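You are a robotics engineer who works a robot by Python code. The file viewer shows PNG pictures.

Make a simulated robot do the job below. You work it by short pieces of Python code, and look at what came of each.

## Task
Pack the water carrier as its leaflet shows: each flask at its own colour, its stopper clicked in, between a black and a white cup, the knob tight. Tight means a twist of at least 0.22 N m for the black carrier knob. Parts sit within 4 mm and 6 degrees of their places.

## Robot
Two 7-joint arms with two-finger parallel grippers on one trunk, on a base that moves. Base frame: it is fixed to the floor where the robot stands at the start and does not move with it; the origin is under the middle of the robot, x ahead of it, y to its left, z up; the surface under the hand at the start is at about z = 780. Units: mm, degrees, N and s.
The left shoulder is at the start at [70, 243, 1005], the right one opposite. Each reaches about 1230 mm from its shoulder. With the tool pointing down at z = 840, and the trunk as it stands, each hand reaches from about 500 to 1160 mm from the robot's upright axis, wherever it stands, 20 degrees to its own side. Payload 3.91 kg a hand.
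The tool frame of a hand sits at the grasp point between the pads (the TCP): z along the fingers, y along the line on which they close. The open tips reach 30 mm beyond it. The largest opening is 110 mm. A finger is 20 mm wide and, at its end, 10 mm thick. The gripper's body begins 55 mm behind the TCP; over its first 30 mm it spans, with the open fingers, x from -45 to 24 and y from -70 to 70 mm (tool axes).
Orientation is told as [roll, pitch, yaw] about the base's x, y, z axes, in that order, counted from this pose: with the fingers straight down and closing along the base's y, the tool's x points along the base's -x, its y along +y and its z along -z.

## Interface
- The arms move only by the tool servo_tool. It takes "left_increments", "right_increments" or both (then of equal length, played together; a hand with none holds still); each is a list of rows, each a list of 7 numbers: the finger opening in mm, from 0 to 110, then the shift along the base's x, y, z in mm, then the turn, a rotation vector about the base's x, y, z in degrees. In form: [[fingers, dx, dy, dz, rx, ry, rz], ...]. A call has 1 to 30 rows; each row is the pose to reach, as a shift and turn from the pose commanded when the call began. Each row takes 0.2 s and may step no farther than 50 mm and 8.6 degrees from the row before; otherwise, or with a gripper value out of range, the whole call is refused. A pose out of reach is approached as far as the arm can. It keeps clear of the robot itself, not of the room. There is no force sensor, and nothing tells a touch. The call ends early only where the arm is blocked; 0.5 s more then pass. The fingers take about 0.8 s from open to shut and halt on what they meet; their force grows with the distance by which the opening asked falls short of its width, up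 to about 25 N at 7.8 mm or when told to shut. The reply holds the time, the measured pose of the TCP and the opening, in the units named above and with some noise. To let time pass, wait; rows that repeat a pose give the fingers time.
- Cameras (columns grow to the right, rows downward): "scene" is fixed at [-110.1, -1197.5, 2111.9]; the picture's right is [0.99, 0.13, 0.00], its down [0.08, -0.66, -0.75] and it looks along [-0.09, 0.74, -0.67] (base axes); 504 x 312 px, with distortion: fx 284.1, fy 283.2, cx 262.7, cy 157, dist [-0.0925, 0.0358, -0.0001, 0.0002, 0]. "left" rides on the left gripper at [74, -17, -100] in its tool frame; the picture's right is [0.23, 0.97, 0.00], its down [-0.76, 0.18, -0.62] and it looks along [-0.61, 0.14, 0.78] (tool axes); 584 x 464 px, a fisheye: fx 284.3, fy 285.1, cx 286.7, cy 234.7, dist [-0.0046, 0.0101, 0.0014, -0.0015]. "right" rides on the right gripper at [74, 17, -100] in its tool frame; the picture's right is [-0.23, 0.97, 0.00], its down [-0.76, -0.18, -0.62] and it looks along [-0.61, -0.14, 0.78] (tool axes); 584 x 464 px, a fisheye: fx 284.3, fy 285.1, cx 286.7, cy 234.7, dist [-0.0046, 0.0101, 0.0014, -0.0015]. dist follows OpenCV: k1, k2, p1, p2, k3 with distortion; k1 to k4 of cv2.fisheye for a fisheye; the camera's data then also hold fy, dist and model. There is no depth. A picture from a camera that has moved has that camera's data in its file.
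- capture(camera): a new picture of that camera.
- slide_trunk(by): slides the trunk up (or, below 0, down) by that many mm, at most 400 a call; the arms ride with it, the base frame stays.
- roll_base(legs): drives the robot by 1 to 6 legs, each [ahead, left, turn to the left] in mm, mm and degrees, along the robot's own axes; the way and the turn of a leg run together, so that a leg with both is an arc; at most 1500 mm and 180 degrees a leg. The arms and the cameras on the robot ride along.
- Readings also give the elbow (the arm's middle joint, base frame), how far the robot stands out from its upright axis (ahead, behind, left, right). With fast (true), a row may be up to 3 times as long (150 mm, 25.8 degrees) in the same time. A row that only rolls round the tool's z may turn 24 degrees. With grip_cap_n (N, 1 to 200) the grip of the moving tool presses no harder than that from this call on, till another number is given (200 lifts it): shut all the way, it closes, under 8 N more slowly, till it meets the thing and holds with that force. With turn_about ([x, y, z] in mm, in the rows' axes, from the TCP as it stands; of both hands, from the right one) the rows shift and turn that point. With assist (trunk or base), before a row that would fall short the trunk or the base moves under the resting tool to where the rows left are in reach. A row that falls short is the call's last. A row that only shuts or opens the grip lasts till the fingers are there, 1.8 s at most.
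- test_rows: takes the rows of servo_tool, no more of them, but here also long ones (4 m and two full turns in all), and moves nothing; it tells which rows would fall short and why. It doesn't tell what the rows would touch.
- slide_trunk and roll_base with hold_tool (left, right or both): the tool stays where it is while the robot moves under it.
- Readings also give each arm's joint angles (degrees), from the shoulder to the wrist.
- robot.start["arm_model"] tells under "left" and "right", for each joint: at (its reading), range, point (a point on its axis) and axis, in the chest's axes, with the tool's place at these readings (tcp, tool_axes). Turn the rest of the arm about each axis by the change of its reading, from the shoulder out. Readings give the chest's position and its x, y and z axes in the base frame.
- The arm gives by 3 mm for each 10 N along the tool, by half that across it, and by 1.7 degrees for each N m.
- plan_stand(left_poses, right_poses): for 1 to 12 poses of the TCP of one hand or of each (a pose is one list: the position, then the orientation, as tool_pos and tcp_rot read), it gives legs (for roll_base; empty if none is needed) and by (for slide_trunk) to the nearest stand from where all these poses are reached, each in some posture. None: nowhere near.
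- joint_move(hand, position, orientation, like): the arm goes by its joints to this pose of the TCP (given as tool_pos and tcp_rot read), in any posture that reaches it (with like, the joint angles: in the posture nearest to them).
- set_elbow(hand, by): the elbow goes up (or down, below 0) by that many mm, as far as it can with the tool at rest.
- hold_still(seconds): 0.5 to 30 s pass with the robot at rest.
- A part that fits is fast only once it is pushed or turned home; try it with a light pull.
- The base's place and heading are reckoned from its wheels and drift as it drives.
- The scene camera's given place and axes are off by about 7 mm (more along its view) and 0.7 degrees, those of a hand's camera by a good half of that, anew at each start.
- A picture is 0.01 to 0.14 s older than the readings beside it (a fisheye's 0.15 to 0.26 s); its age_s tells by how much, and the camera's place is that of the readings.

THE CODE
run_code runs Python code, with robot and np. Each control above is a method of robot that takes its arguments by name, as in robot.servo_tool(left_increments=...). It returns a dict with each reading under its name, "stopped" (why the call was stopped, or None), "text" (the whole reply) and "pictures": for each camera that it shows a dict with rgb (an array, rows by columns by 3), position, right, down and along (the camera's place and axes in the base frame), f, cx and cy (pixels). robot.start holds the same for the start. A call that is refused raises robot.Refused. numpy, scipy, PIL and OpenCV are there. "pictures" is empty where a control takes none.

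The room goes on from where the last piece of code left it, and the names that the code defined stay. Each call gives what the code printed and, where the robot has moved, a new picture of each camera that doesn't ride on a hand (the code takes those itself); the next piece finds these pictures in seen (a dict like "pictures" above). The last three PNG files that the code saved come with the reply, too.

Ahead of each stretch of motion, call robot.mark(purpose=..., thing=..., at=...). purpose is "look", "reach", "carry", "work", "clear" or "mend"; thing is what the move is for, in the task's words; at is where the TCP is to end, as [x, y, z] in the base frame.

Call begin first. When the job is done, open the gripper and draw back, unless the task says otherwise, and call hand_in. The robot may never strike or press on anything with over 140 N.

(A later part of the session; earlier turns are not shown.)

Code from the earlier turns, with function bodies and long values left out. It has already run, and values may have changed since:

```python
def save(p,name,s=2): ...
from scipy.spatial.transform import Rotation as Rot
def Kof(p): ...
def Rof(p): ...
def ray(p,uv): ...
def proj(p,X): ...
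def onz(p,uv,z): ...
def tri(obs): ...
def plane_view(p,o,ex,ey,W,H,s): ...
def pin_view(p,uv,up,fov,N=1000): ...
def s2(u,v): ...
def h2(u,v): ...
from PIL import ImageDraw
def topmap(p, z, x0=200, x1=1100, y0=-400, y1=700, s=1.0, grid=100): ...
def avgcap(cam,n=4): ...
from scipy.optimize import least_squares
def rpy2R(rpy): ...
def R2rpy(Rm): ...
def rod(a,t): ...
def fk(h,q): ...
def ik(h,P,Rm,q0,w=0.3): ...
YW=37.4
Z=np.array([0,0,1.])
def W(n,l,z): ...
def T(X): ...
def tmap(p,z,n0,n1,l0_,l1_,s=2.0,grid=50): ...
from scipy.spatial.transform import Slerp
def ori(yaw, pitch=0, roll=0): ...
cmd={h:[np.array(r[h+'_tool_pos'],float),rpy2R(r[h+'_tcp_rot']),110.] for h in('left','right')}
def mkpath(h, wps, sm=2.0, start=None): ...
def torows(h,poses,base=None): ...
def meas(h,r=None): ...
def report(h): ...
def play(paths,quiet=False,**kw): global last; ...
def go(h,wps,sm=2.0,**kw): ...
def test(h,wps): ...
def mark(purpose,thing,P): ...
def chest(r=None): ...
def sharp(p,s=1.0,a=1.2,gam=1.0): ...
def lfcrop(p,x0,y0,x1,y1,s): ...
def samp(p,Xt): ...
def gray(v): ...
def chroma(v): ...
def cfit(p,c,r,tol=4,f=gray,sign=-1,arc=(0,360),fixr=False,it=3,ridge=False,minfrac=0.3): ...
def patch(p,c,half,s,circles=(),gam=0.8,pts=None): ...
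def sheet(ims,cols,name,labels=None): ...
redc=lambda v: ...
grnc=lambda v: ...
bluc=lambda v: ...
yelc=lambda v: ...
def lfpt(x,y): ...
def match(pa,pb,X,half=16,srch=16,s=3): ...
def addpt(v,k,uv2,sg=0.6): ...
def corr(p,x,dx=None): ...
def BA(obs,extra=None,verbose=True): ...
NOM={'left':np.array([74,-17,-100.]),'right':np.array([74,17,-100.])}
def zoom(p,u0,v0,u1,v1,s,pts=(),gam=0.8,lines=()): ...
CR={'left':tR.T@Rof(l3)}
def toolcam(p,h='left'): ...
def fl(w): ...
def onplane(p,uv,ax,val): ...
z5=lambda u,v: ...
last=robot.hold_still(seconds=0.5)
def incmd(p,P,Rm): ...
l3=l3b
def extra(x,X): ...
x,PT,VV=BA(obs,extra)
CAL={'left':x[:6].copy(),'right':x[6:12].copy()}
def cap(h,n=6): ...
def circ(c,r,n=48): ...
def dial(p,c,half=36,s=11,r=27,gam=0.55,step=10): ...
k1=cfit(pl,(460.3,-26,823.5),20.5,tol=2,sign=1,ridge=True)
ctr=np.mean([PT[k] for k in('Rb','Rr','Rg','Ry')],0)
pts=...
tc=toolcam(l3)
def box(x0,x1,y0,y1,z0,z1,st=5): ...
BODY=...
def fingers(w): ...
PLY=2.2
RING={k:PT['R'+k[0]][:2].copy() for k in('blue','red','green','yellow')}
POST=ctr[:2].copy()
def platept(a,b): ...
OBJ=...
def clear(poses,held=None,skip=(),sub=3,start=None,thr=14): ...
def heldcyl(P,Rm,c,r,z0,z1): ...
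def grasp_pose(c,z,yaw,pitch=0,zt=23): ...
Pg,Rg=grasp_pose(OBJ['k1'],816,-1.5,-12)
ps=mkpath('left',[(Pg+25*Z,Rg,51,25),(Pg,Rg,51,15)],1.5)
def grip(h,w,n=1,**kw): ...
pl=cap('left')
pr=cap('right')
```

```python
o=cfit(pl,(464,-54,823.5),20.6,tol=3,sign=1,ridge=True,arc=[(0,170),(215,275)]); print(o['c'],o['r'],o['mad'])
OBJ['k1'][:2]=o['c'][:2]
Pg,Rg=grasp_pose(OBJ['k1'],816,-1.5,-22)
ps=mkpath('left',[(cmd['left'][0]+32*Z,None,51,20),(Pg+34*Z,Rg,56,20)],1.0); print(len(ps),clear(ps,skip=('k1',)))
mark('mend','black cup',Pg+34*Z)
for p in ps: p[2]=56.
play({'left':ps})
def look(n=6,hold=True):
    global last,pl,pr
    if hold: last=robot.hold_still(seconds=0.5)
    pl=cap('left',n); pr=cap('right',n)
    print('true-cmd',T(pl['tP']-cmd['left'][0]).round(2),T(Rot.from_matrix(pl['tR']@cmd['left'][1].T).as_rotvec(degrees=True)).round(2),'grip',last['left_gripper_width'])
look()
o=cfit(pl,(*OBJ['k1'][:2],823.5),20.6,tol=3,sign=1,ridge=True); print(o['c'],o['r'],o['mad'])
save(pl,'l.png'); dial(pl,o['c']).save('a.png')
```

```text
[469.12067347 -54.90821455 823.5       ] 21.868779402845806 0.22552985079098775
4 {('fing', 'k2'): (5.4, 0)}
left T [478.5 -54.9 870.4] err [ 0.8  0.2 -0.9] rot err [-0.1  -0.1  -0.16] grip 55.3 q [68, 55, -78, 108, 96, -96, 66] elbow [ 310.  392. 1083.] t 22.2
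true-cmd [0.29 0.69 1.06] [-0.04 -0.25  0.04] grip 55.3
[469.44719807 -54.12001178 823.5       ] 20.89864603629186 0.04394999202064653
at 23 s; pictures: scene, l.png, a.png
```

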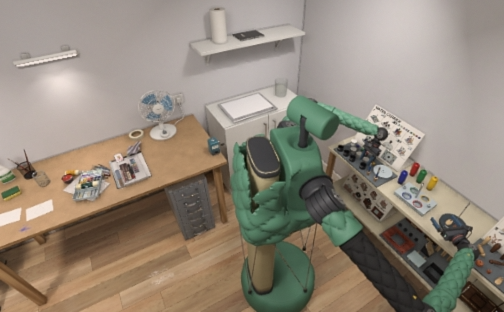

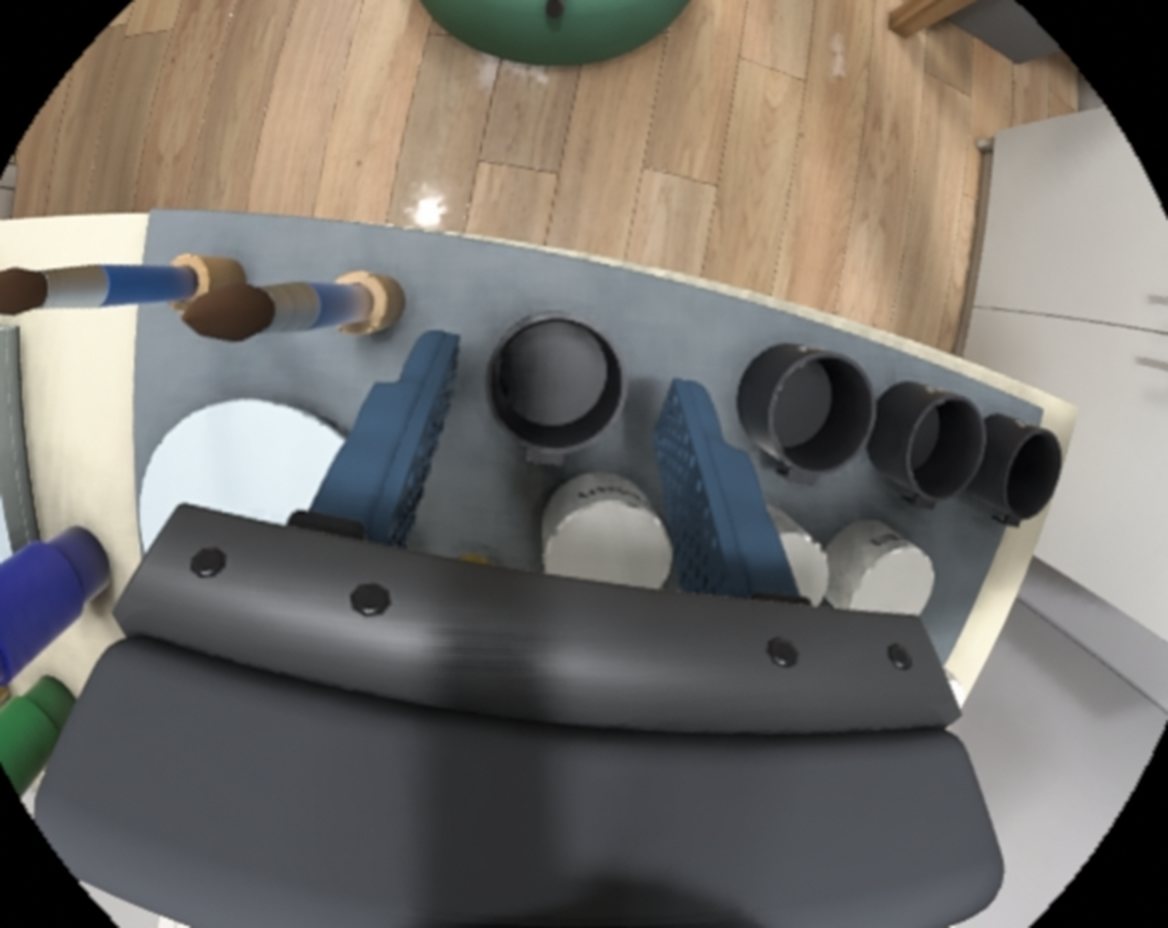

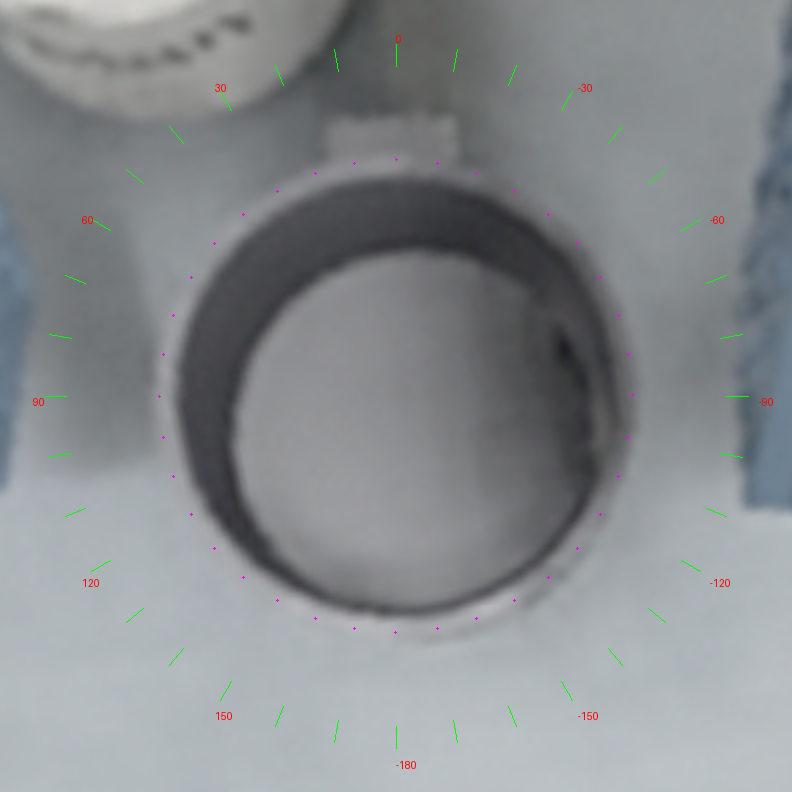

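```python
OBJ['k1'][:2]=o['c'][:2]
for k in('k2','k3','k4'):
    oo=cfit(pl,(*OBJ[k][:2],823.5),20.8,tol=3,sign=1,ridge=True); print(k,oo['c'].round(1),round(oo['r'],1),round(oo['mad'],2))
oo=cfit(pl,(*OBJ['w1'][:2],823),21.6,tol=3,arc=(90,270)); print(oo['c'],oo['r'])
def off(): return pl['tP']-cmd['left'][0]
Pg,Rg=grasp_pose(OBJ['k1'],816,1.0,-22)
mark('reach','black cup',Pg)
go('left',[(Pg-off(),Rg,56,14)],1.0)
look(hold=False)
o=cfit(pl,(*OBJ['k1'][:2],823.5),20.8,tol=3,sign=1,ridge=True); print(o['c'],o['r'],o['mad'])
save(pl,'l.png')
```

```text
k2 [461.6  38.8 823.5] 21.7 0.4
k3 [463.1 100.8 823.5] 21.0 0.1
k4 [464.4 164.6 823.5] 22.0 0.21
[525.57927905 -26.11135882 823.        ] 22.10738865673339
left T [477.5 -54.6 835.8] err [-0.3  0.  -0.5] rot err [-0.   0.1 -0. ] grip 55.3 q [66, 55, -79, 106, 94, -94, 67] elbow [ 307.  390. 1068.] t 24.4
true-cmd [-0.33 -0.87  0.21] [0.08 0.02 0.  ] grip 55.3
[468.67809426 -55.4268816  823.5       ] 20.8526201880778 0.09860102176335062
at 24 s; pictures: scene, l.png
```

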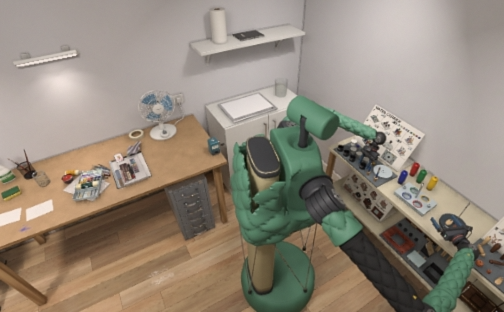

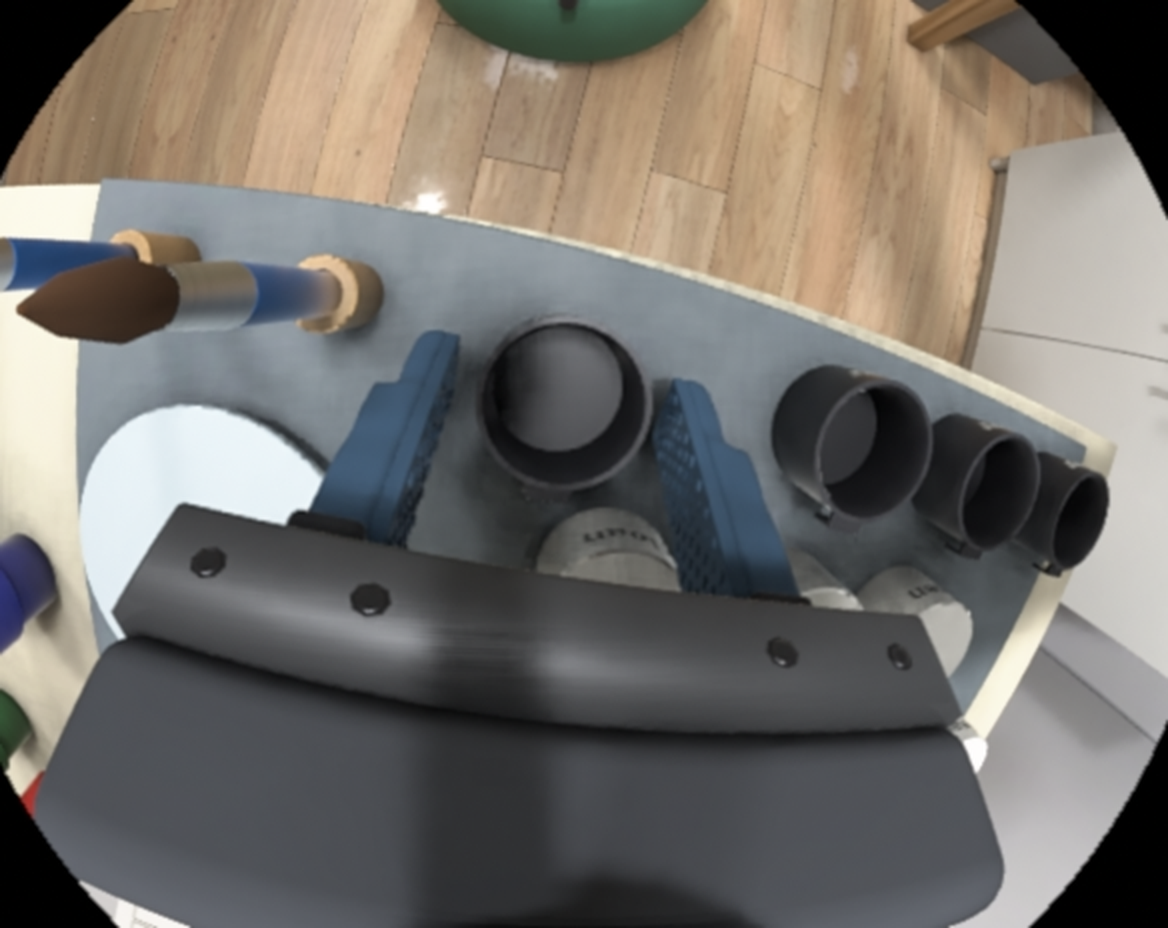

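```python
grip('left',0)
look()
o=cfit(pl,(*OBJ['k1'][:2],823.5),20.8,tol=3,sign=1,ridge=True,arc=[(-55,55),(120,240)]); print(o['c'],o['r'],o['mad'])
# held: reference point (bottom centre) and part axes in the tool frame
def take(c,zbot,r,ztop,hdir=0):
    global H
    Rp=Rot.from_euler('z',YW+hdir,degrees=True).as_matrix()
    H=dict(p=pl['tR'].T@(W(c[0],c[1],zbot)-pl['tP']),R=pl['tR'].T@Rp,r=r,h=ztop-zbot,cyl=heldcyl(pl['tP'],pl['tR'],c,r,zbot,ztop),pic=pl)
    print('in hand',H['p'].round(2))
def put_pose(c,zbot,hdir):
    Rm=Rot.from_euler('z',YW+hdir,degrees=True).as_matrix()@H['R'].T
    return W(c[0],c[1],zbot)-Rm@H['p'],Rm
take(o['c'],788,21.7,823.5,1.0)
dial(pl,o['c']).save('a.png')
del OBJ['k1']
Pp,Rp=put_pose(RING['yellow'],813,PLY-90)
P0,R0_=cmd['left'][:2]
ps=mkpath('left',[(P0+W(8,0,45),None,None,25),(P0+W(50,-10,150),None,None),(W(575,-300,1000),ori(-55,-22),None),(Pp+W(0,0,150),Rp,None),(Pp+W(0,0,30),Rp,None),(Pp,Rp,None,15)])
print(len(ps),clear(ps,H['cyl'],thr=25)); print(T(Pp))
```

```text
grip 42.9
true-cmd [0.85 0.34 0.56] [ 0.2  -0.19 -0.02] grip 42.9
[470.96004491 -54.79568324 823.5       ] 20.81176825475823 0.09183250242403318
in hand [-11.01  -0.51  48.18]
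22 {('body', 'b2'): (17.9, 0), ('fing', 'w1'): (18.5, 0), ('fing', 'b2'): (22.2, 0), ('fing', 'h2'): (23.4, 0), ('fing', 'mat'): (18.8, 0), ('held', 'w1'): (12.1, 2), ('fing', 'post'): (20.2, 21), ('fing', 'stud'): (23.2, 17), ('fing', 'plate'): (24.1, 21)}
[ 596.60607183 -471.00578249  861.82708477]
at 26 s; pictures: scene, a.png
```

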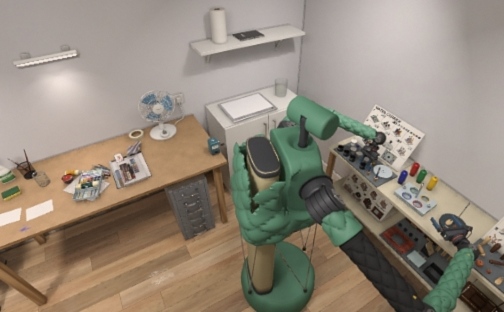

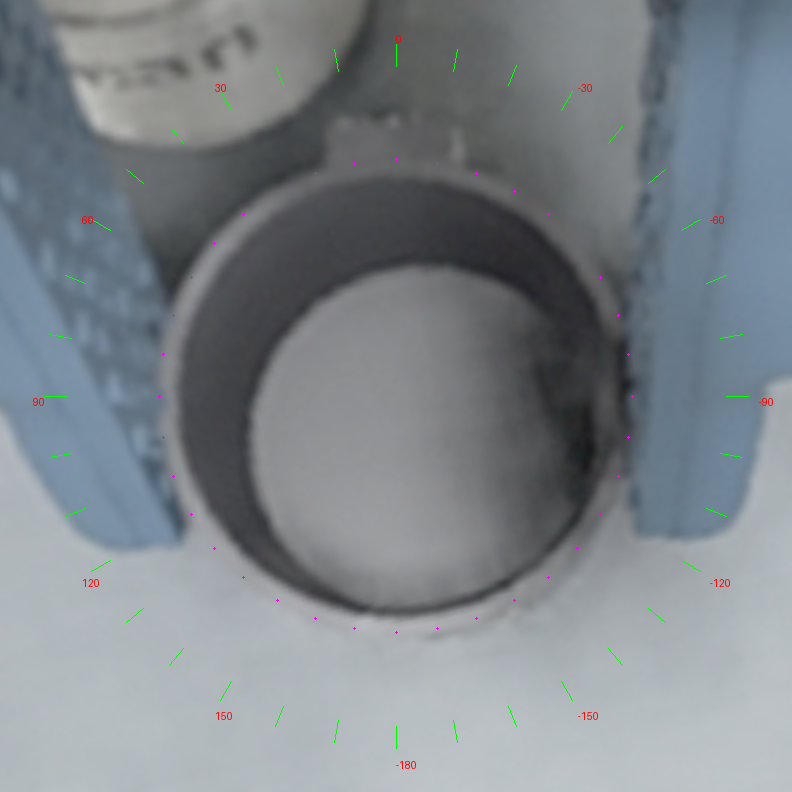

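```python
H['R']=cmd['left'][1].T@Rot.from_euler('z',YW+0.5,degrees=True).as_matrix()
Pp,Rp=put_pose(RING['yellow'],818,PLY-90)
ps=mkpath('left',[(P0+W(4,0,45),None,None,25),(P0+W(50,-10,150),None,None),(W(575,-300,1000),ori(-55,-22),None),(Pp+W(0,0,145),Rp,None),(Pp+W(0,0,30),Rp,None),(Pp,Rp,None,15)])
mark('carry','black cup',Pp-26*Z)
play({'left':ps}); look()
save(pl,'l.png'); zoom(pr,220,30,410,240,6).save('r.png')
def rings(p,show=None):
    out={}
    for k,f in(('blue',bluc),('red',redc),('green',grnc),('yellow',yelc)):
        try: o=cfit(p,(*RING[k],806),29,tol=3,f=f,sign=-1,minfrac=0.6)
        except Exception as e: o=None
        if o: out[k]=o; print(k,(o['c'][:2]-RING[k]).round(2),'r',round(o['r'],2),'mad',round(o['mad'],2),'n',round(o['n'],2))
    return out
rg=rings(pl)
def heldpos(p=None):
    p=p or pl; return T(p['tP']+p['tR']@H['p'])
hp=heldpos(); print('held',hp.round(2),(hp[:2]-RING['yellow']).round(2))
o=cfit(pl,hp+[0,0,35.5],20.8,tol=2,sign=1,ridge=True,arc=[(-140,-40),(35,145)]); print('rim',(o['c']-hp).round(2),o['r'],o['mad'])
o=cfit(pl,hp+[0,0,2],19.8,tol=2,sign=-1,arc=[(-180,0)]); print('floor',(o['c']-hp).round(2),o['r'],o['mad'])
patch(pl,(*POST,806),120,5,[((*RING[k],806),29) for k in RING]).save('a.png')
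```

```text
left T [ 595.7 -472.7  866.1] err [-1.2 -1.5 -0.7] rot err [0.1  0.1  0.04] grip 42.9 q [88, 3, -106, 61, 91, -96, -14] elbow [ 413.  -85. 1176.] t 31.0
true-cmd [-0.6  -1.29 -0.74] [-0.03  0.07  0.08] grip 42.9
blue [-0.95 -0.12] r 28.64 mad 0.08 n 0.82
red [-0.91  1.17] r 28.53 mad 0.02 n 1.0
green [-1.36 -0.34] r 28.37 mad 0.09 n 1.0
yellow [-1.79  0.37] r 28.96 mad 0.09 n 0.5
held [ 595.3  -464.67  817.25] [-0.67 -1.31]
rim [-0.12 -0.22 35.5 ] 22.16709137085722 0.17497082592735858
floor [-2.07 -0.22  2.  ] 19.881581771016364 0.493483817332649
at 32 s; pictures: scene, l.png, r.png, a.png
```

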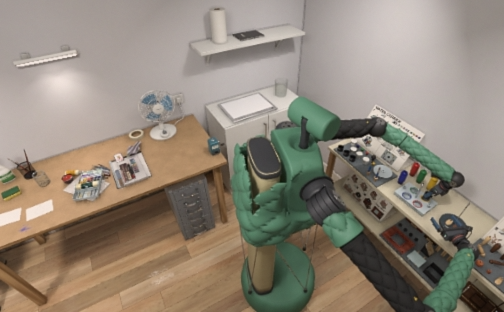

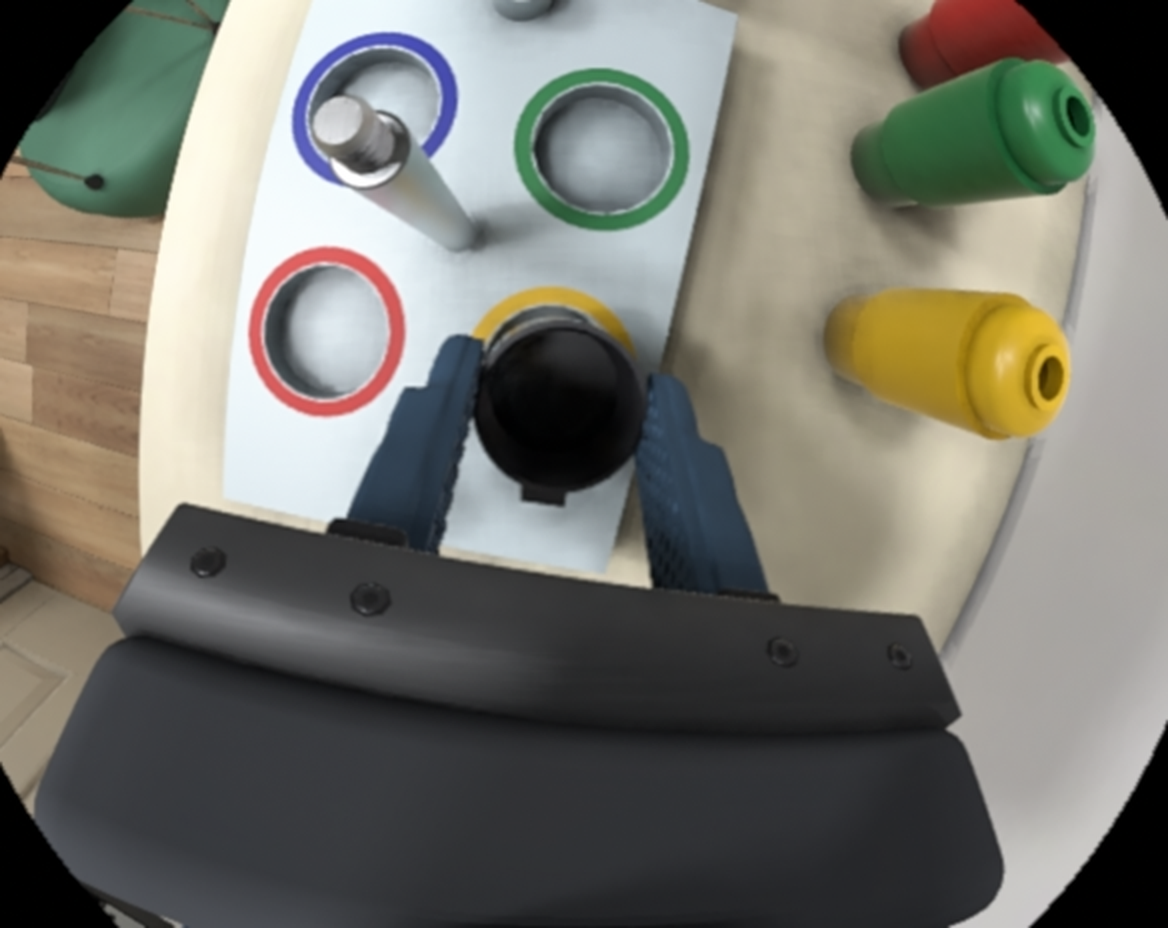

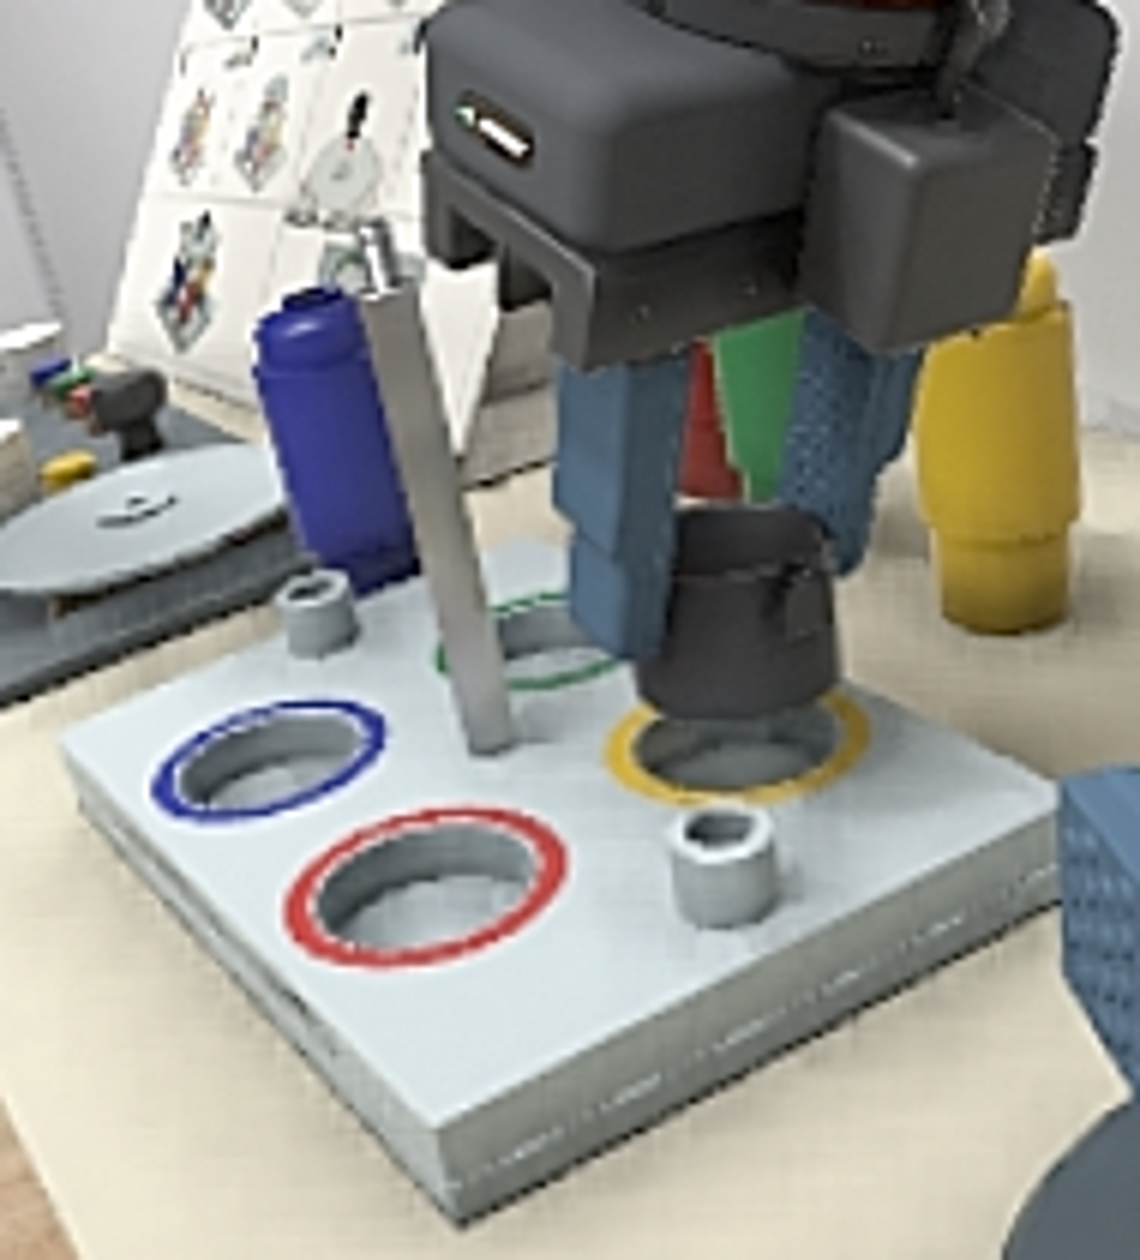

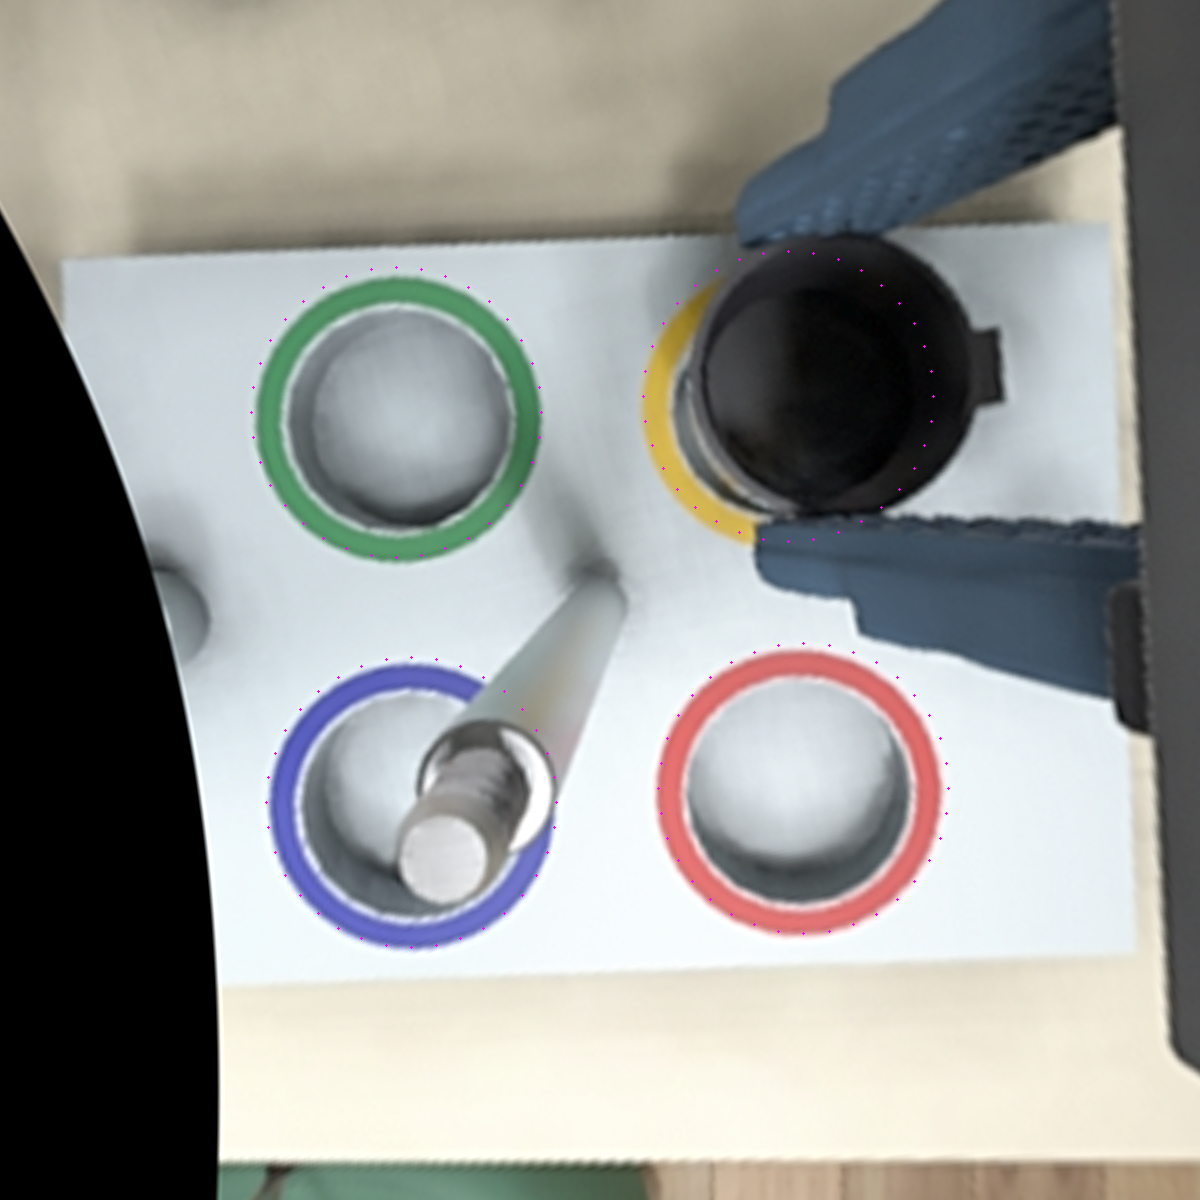

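```python
SQ={'green':(38.9,38.9),'yellow':(38.9,-38.9),'blue':(-38.9,38.9),'red':(-38.9,-38.9)}
def platefit(p,use=('blue','red','green','yellow'),z=806,verbose=True):
    fs={'blue':bluc,'red':redc,'green':grnc,'yellow':yelc}; P_=[]
    for k in use:
        o=cfit(p,(*RING[k],z),28.5,tol=3.5,f=fs[k],sign=-1,minfrac=0.6,fixr=True)
        if o is None: continue
        good=np.abs(np.linalg.norm(o['pts']-o['c'][:2],axis=1)-28.5)<1.0
        if verbose: print('  ',k,(o['c'][:2]-RING[k]).round(2),good.sum(),end=';')
        if good.sum()>=10: P_+=[(*q,*SQ[k]) for q in o['pts'][good]]
    P_=np.array(P_)
    def cen(x,ab):
        t=np.radians(x[2]); ab=np.array(ab,float); return x[:2]+np.stack([ab[...,0]*np.cos(t)-ab[...,1]*np.sin(t),ab[...,0]*np.sin(t)+ab[...,1]*np.cos(t)],-1)
    s=least_squares(lambda x:np.r_[np.linalg.norm(P_[:,:2]-cen(x,P_[:,2:]),axis=1)-x[3],(x[2]-PLY)*0.5,(x[3]-28.5)*3],[*POST,PLY,28.5],loss='cauchy',f_scale=0.3)
    print(' plate',s.x.round(2),'mad',np.median(np.abs(s.fun)).round(2))
    d={k:cen(s.x,SQ[k]) for k in SQ}; d['post']=s.x[:2]; d['yaw']=s.x[2]; return d
pf=platefit(pl)
d=pf['yellow']-(hp[:2]+[-0.1,-0.2]); print(d)
P=cmd['left'][0]+W(d[0],d[1],0)
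go('left',[(P-6*Z,None,None,8),(P-16*Z,None,None,7)],0.8)
```

```text
blue [-0.98 -0.04] 59;   red [-0.91  1.16] 72;   green [-1.33 -0.34] 72;   yellow [-1.92  0.9 ] 34; plate [ 553.97 -425.21    2.05   28.54] mad 0.17
[-0.95871004  2.17831266]
left T [ 596.1 -469.5  850.5] err [ 0.2 -0.5 -0.3] rot err [0.1  0.1  0.04] grip 42.9 q [87, 3, -106, 60, 90, -96, -14] elbow [ 413.  -84. 1165.] t 32.6
at 33 s; pictures: scene
```

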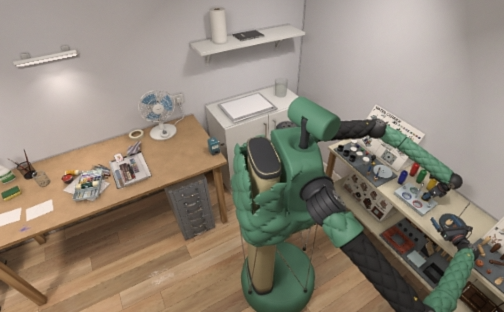

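```python
go('left',[(P-27*Z,None,None,6)],0.8)
look()
print('held',heldpos().round(2))
pf2=platefit(pl)
a=zoom(pr,270,90,400,200,8,circ([*RING['yellow'],827.5],21.7)); b=zoom(pl,200,110,360,270,6)
sheet([a,b],2,'a.png')
```

```text
left T [ 595.7 -468.7  840.5] err [-0.2  0.3  0.7] rot err [0.09 0.19 0.08] grip 42.9 q [87, 2, -107, 60, 91, -94, -14] elbow [ 412.  -88. 1163.] t 33.6
true-cmd [-0.8  -2.69 -0.01] [0.07 0.09 0.03] grip 42.9
held [ 594.13 -463.8   791.01]
   blue [-1.4  -0.79] 36;   red [-1.61 -0.1 ] 72;   green [-1.71 -1.23] 72;   yellow [-2.5  -0.29] 38; plate [ 553.43 -426.3     1.98   28.61] mad 0.06
at 34 s; pictures: scene
```

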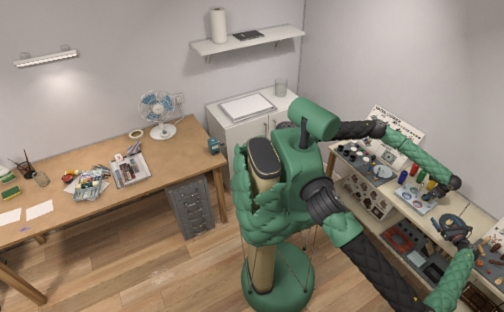

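View /workdir/runs/start0/a.png

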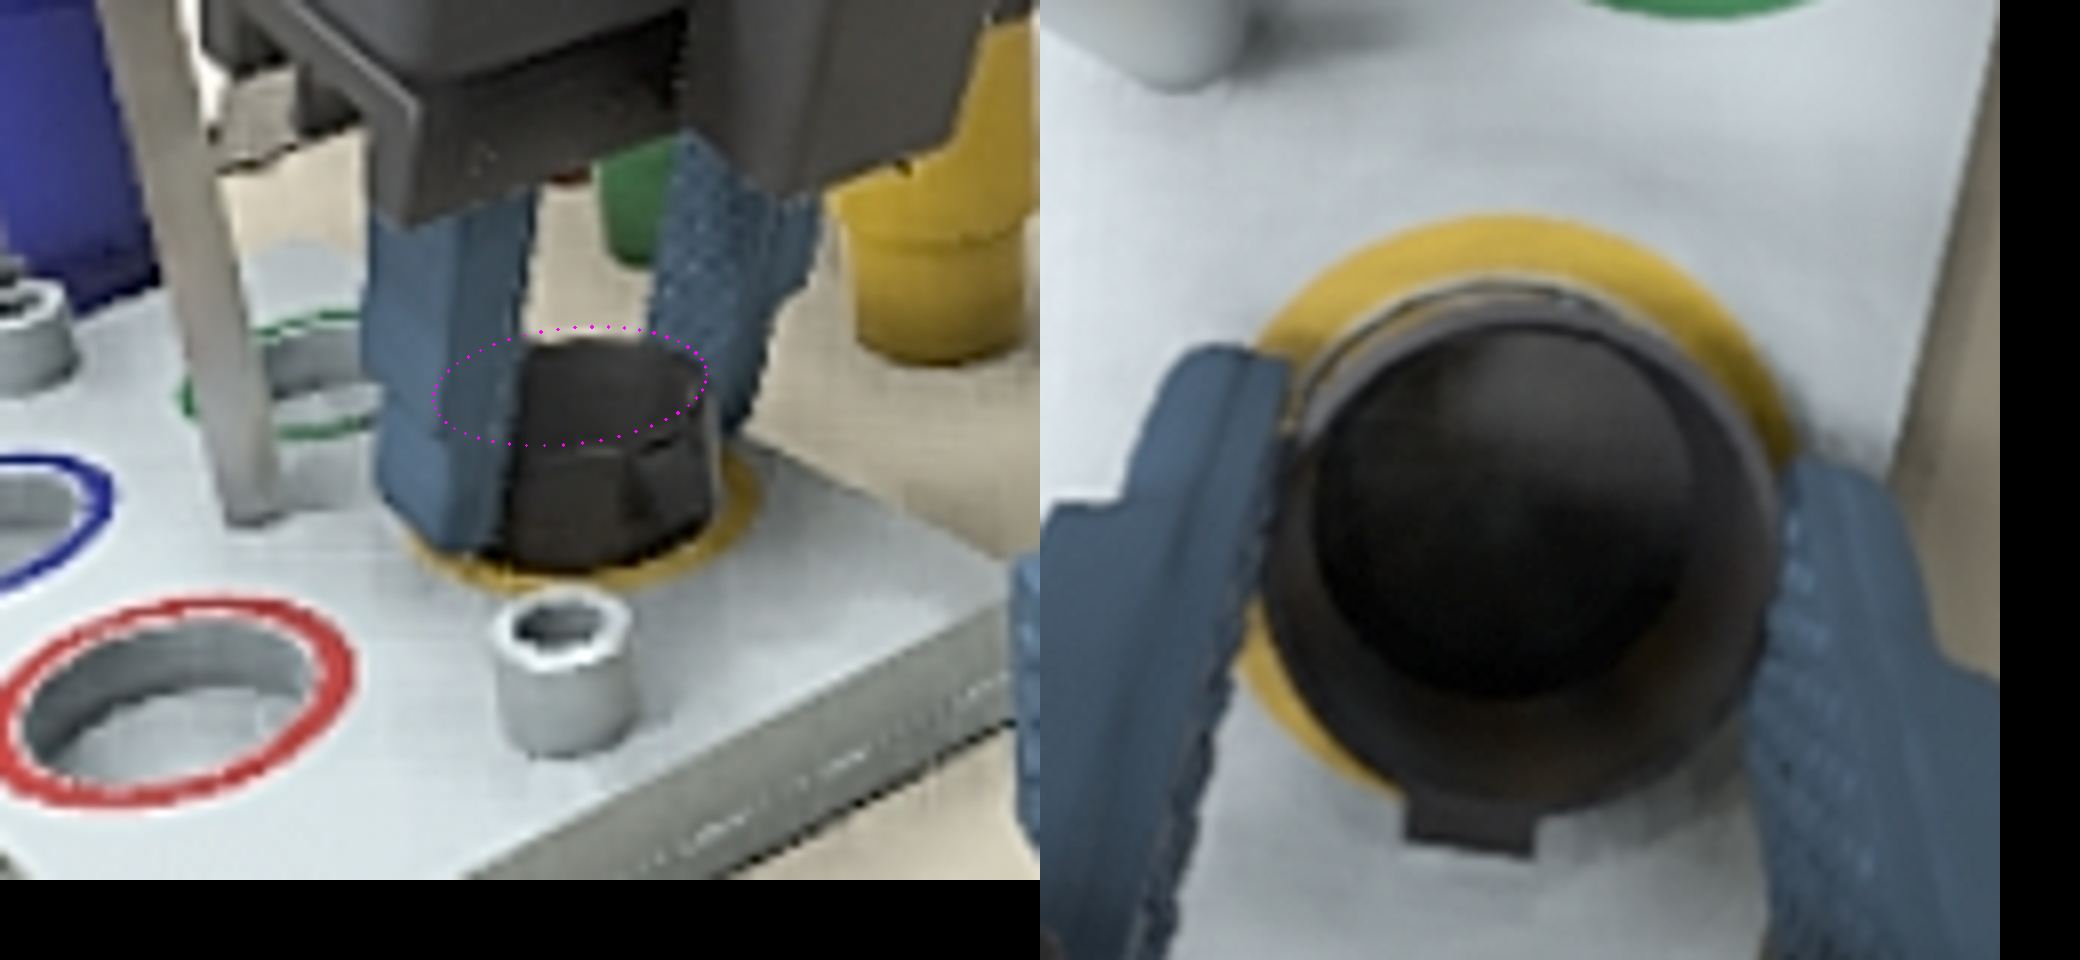

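```python
PLY=2.0; POST=np.array([554.2,-425.0])
for k in SQ: RING[k]=platept(*SQ[k])
OBJ['post'][:2]=POST; OBJ['stud'][:2]=POST
OBJ['ky']=[*RING['yellow'],21.7,826]
OBJ['k2'][:2]=[462,37.5];OBJ['k3'][:2]=[463.5,100];OBJ['k4'][:2]=[465,162.5]
def release(w,thing):
    mark('clear',thing,cmd['left'][0]+60*Z); grip('left',w)
def safe_go(wps,held=None,skip=(),thr=2.5,sm=2.0,show=12):
    ps=mkpath('left',wps,sm); cl=clear(ps,held,skip,thr=show); print(len(ps),'rows',cl)
    if cl and min(v[0] for v in cl.values())<thr: raise RuntimeError('too close')
    return play({'left':ps})
release(53,'black cup')
Pg,Rg=grasp_pose(OBJ['k2'],816,-1.5,-14); P0=cmd['left'][0]
mark('reach','black cup',Pg)
safe_go([(P0+30*Z,None,None,25),(P0+W(8,0,140),None,None),(W(560,-280,1000),ori(-50,-18),None),(W(490,-20,960),Rg,None),(Pg+W(0,0,70),Rg,None),(Pg+32*Z,Rg,None,25)])
look()
def blackfit(k):
    o=cfit(pl,(*OBJ[k][:2],823.5),20.8,tol=3,sign=1,ridge=True); print(k,o['c'].round(2),round(o['r'],2),round(o['mad'],2)); return o
o=blackfit('k2'); sheet([dial(pl,o['c']),zoom(pr,270,90,400,200,6)],2,'a.png'); save(pl,'l.png')
```

```text
grip 52.6
20 rows {('fing', 'ky'): (3.5, 1), ('fing', 'plate'): (4.3, 0)}
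left T [467.6  39.6 870.4] err [0.  2.3 0.1] rot err [0.  0.1 0.1] grip 52.6 q [91, 65, -107, 114, 96, -81, 61] elbow [ 264.  460. 1193.] t 39.4
true-cmd [-0.    1.35  0.88] [ 0.02 -0.02 -0.03] grip 52.6
k2 [462.13  38.06 823.5 ] 20.88 0.09
at 40 s; pictures: scene, a.png, l.png
```

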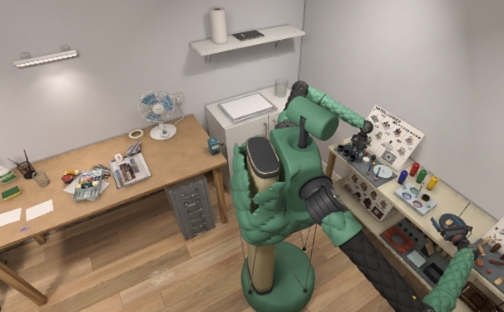

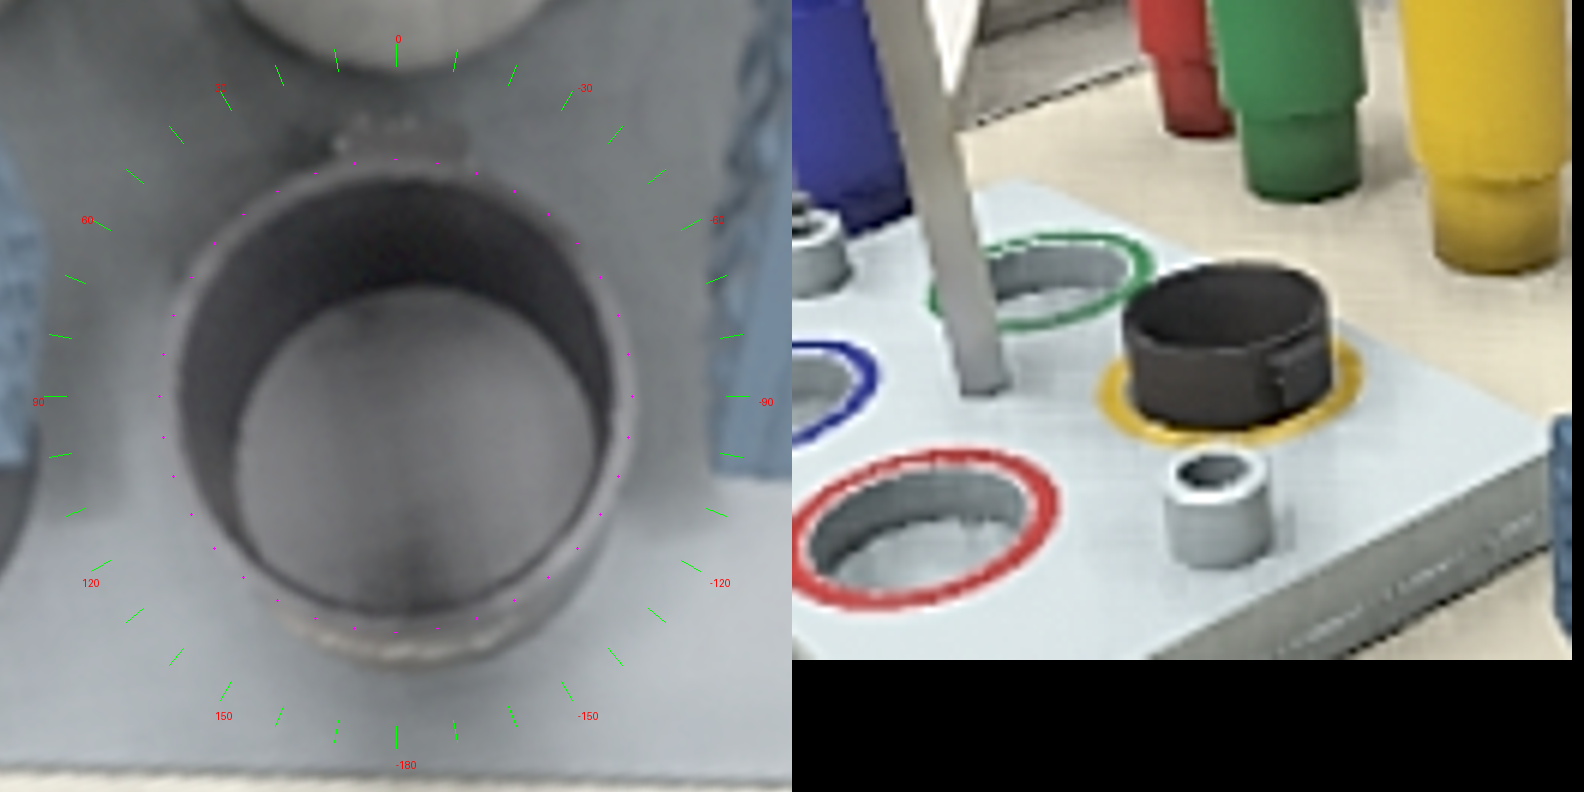

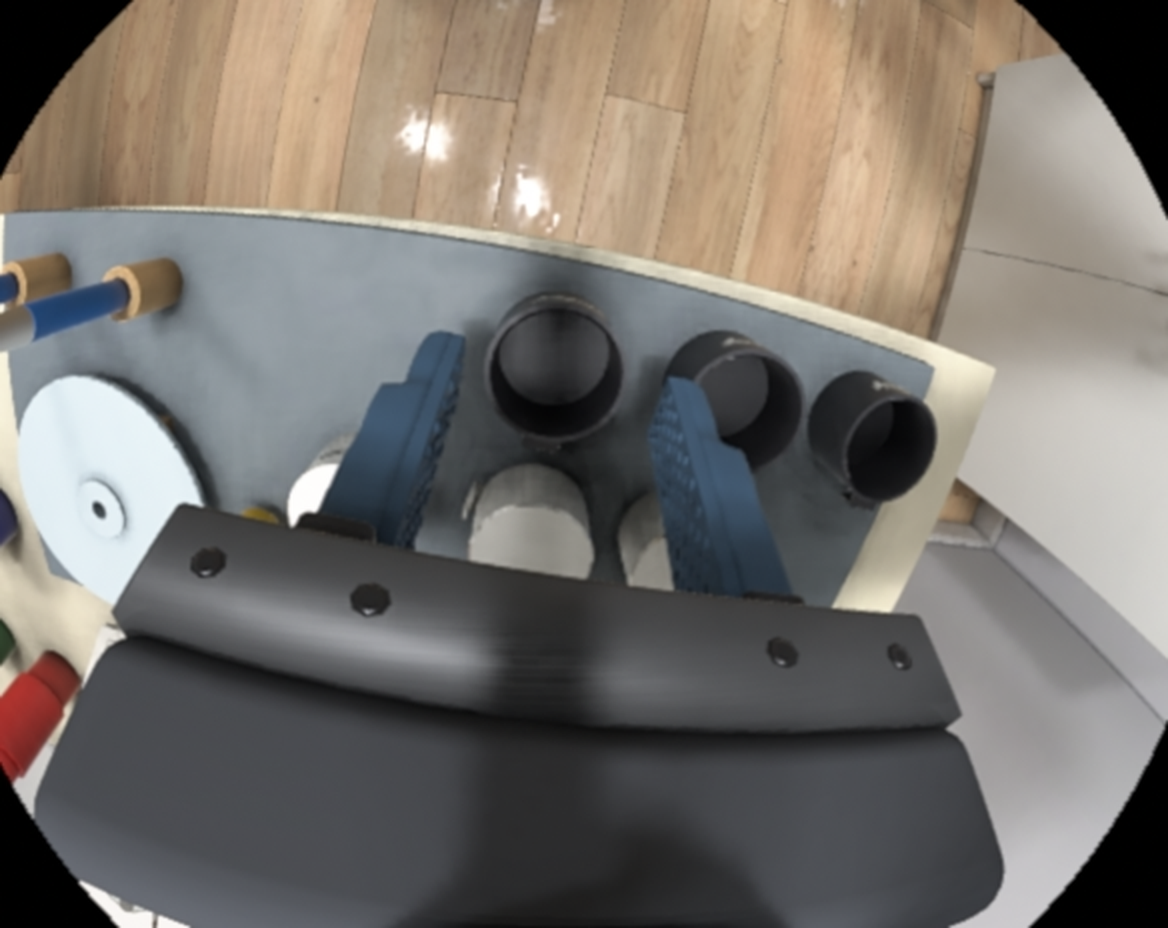

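```python
def zerr(): return float((meas('left')[0]-cmd['left'][0])[2])
def pick_black(k,o,yaw,pitch,hdir):
    OBJ[k][:2]=o['c'][:2]
    Pg,Rg=grasp_pose(OBJ[k],816,yaw,pitch); d=off(); d[2]=0
    go('left',[(Pg-d,Rg,None,14)],1.0)
    if zerr()>2.5: raise RuntimeError('blocked')
    look(2,False); o=cfit(pl,(*OBJ[k][:2],823.5),20.8,tol=3,sign=1,ridge=True,arc=[(-55,55),(120,240)])
    if o['mad']>0.4 or np.linalg.norm(o['c'][:2]-OBJ[k][:2])>3.5: save(pl,'l.png'); raise RuntimeError('moved')
    grip('left',0); look()
    o=cfit(pl,(*OBJ[k][:2],823.5),20.8,tol=3,sign=1,ridge=True,arc=[(-55,55),(120,240)]); print(o['c'],o['r'],o['mad'])
    take(o['c'],788,21.7,823.5,hdir); H['R']=cmd['left'][1].T@Rot.from_euler('z',YW+hdir,degrees=True).as_matrix(); del OBJ[k]
    return o
o=pick_black('k2',o,-1.5,-14,-1.5); d1=dial(pl,o['c'])
Pp,Rp=put_pose(RING['green'],818,PLY+90); P0=cmd['left'][0]
wps=[(P0+W(0,0,45),None,None,25),(P0+W(30,-30,140),None,None),(W(570,-200,995),ori(55,-14),None),(Pp+W(0,0,120),Rp,None),(Pp+W(0,0,30),Rp,None),(Pp,Rp,None,15)]
test('left',wps+[(Pp-27*Z,Rp,None)])
print(clear(mkpath('left',wps+[(Pp-27*Z,Rp,None)]),H['cyl'],thr=20)); d1.save('a.png')
```

```text
left T [467.5  38.2 838.3] err [-0.2  1.6 -0. ] rot err [ 0.1   0.2  -0.12] grip 52.6 q [88, 64, -107, 113, 94, -79, 61] elbow [ 271.  455. 1180.] t 40.9
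true-cmd [0.36 0.32 1.07] [ 0.02  0.1  -0.03] grip 52.6
grip 42.7
true-cmd [ 0.39 -0.36  0.21] [0.2  0.11 0.01] grip 42.7
[462.79768464  35.88194039 823.5       ] 20.88616921410442 0.09856389947036348
in hand [-7.2  -0.63 50.29]
every row is in reach
{('fing', 'k3'): (9.9, 0), ('fing', 'plate'): (4.0, 21), ('body', 'fb'): (18.5, 21)}
at 42 s; pictures: scene, a.png
```

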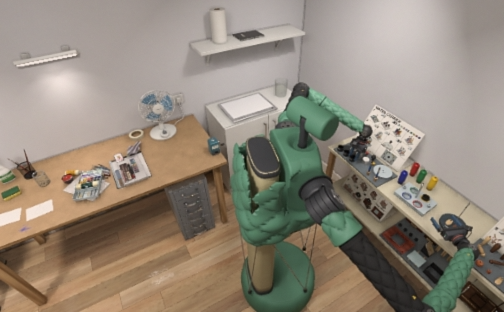

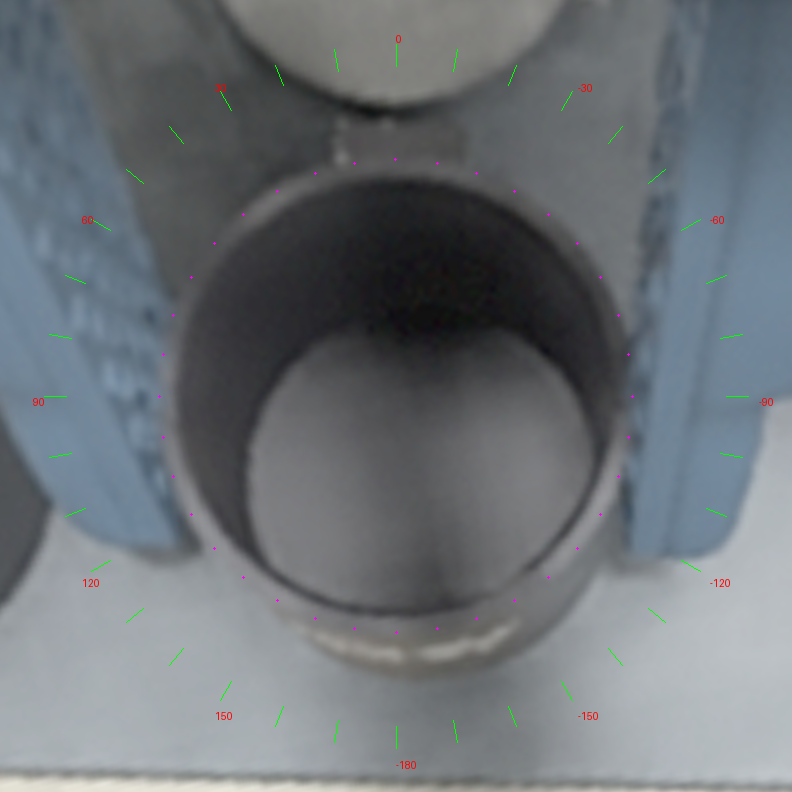

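```python
mark('carry','black cup',Pp-26*Z)
safe_go(wps,H['cyl']); look()
def black_align(k):
    hp=heldpos(); o=cfit(pl,hp+[0,0,35.5],19.9,tol=1.2,sign=1,arc=[(H['a']-140+180,H['a']+140+180)]) if False else None
    a=np.degrees(np.arctan2(*(T(pl['tR'][:,0])[[1,0]])))
    o=cfit(pl,hp+[0,0,35.5],21.7,tol=1.5,sign=1,arc=[(a-50,a+50),(a+125,a+160),(a+200,a+235)],fixr=True); print('rim shift',(o['c']-hp).round(2),o['mad'])
    pf=platefit(pl); d=pf[k]-hp[:2]; print('d',d.round(2),'z',hp[2].round(1))
    sheet([patch(pl,(*pf[k],806),45,9,[((*pf[k],806),28.5),(hp+[0,0,35.5],21.7)]),zoom(pr,230,70,380,210,6,circ(hp,21.7))],2,'a.png'); save(pl,'l.png')
    return d
d=black_align('green')
```

```text
22 rows {('fing', 'k3'): (9.9, 0)}
left T [ 591.6 -380.2  867.7] err [ 0.7 -0.6 -0.8] rot err [ 0.   -0.1  -0.28] grip 42.7 q [92, 25, -108, 87, 96, -59, 167] elbow [ 429.  128. 1209.] t 47.2
true-cmd [0.21 0.59 1.68] [ 0.18  0.01 -0.22] grip 42.7
rim shift [-0.07 -0.22 35.5 ] 0.04992189262975799
   blue [ 0.84 -0.04] 50;   red [ 1.19 -0.07] 72;   green [1.6  0.05] 42;   yellow [1.63 0.22] 60; plate [ 555.45 -424.98    2.1    28.77] mad 0.15
d [ 1.   -0.65] z 819.7
at 48 s; pictures: scene, a.png, l.png
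```

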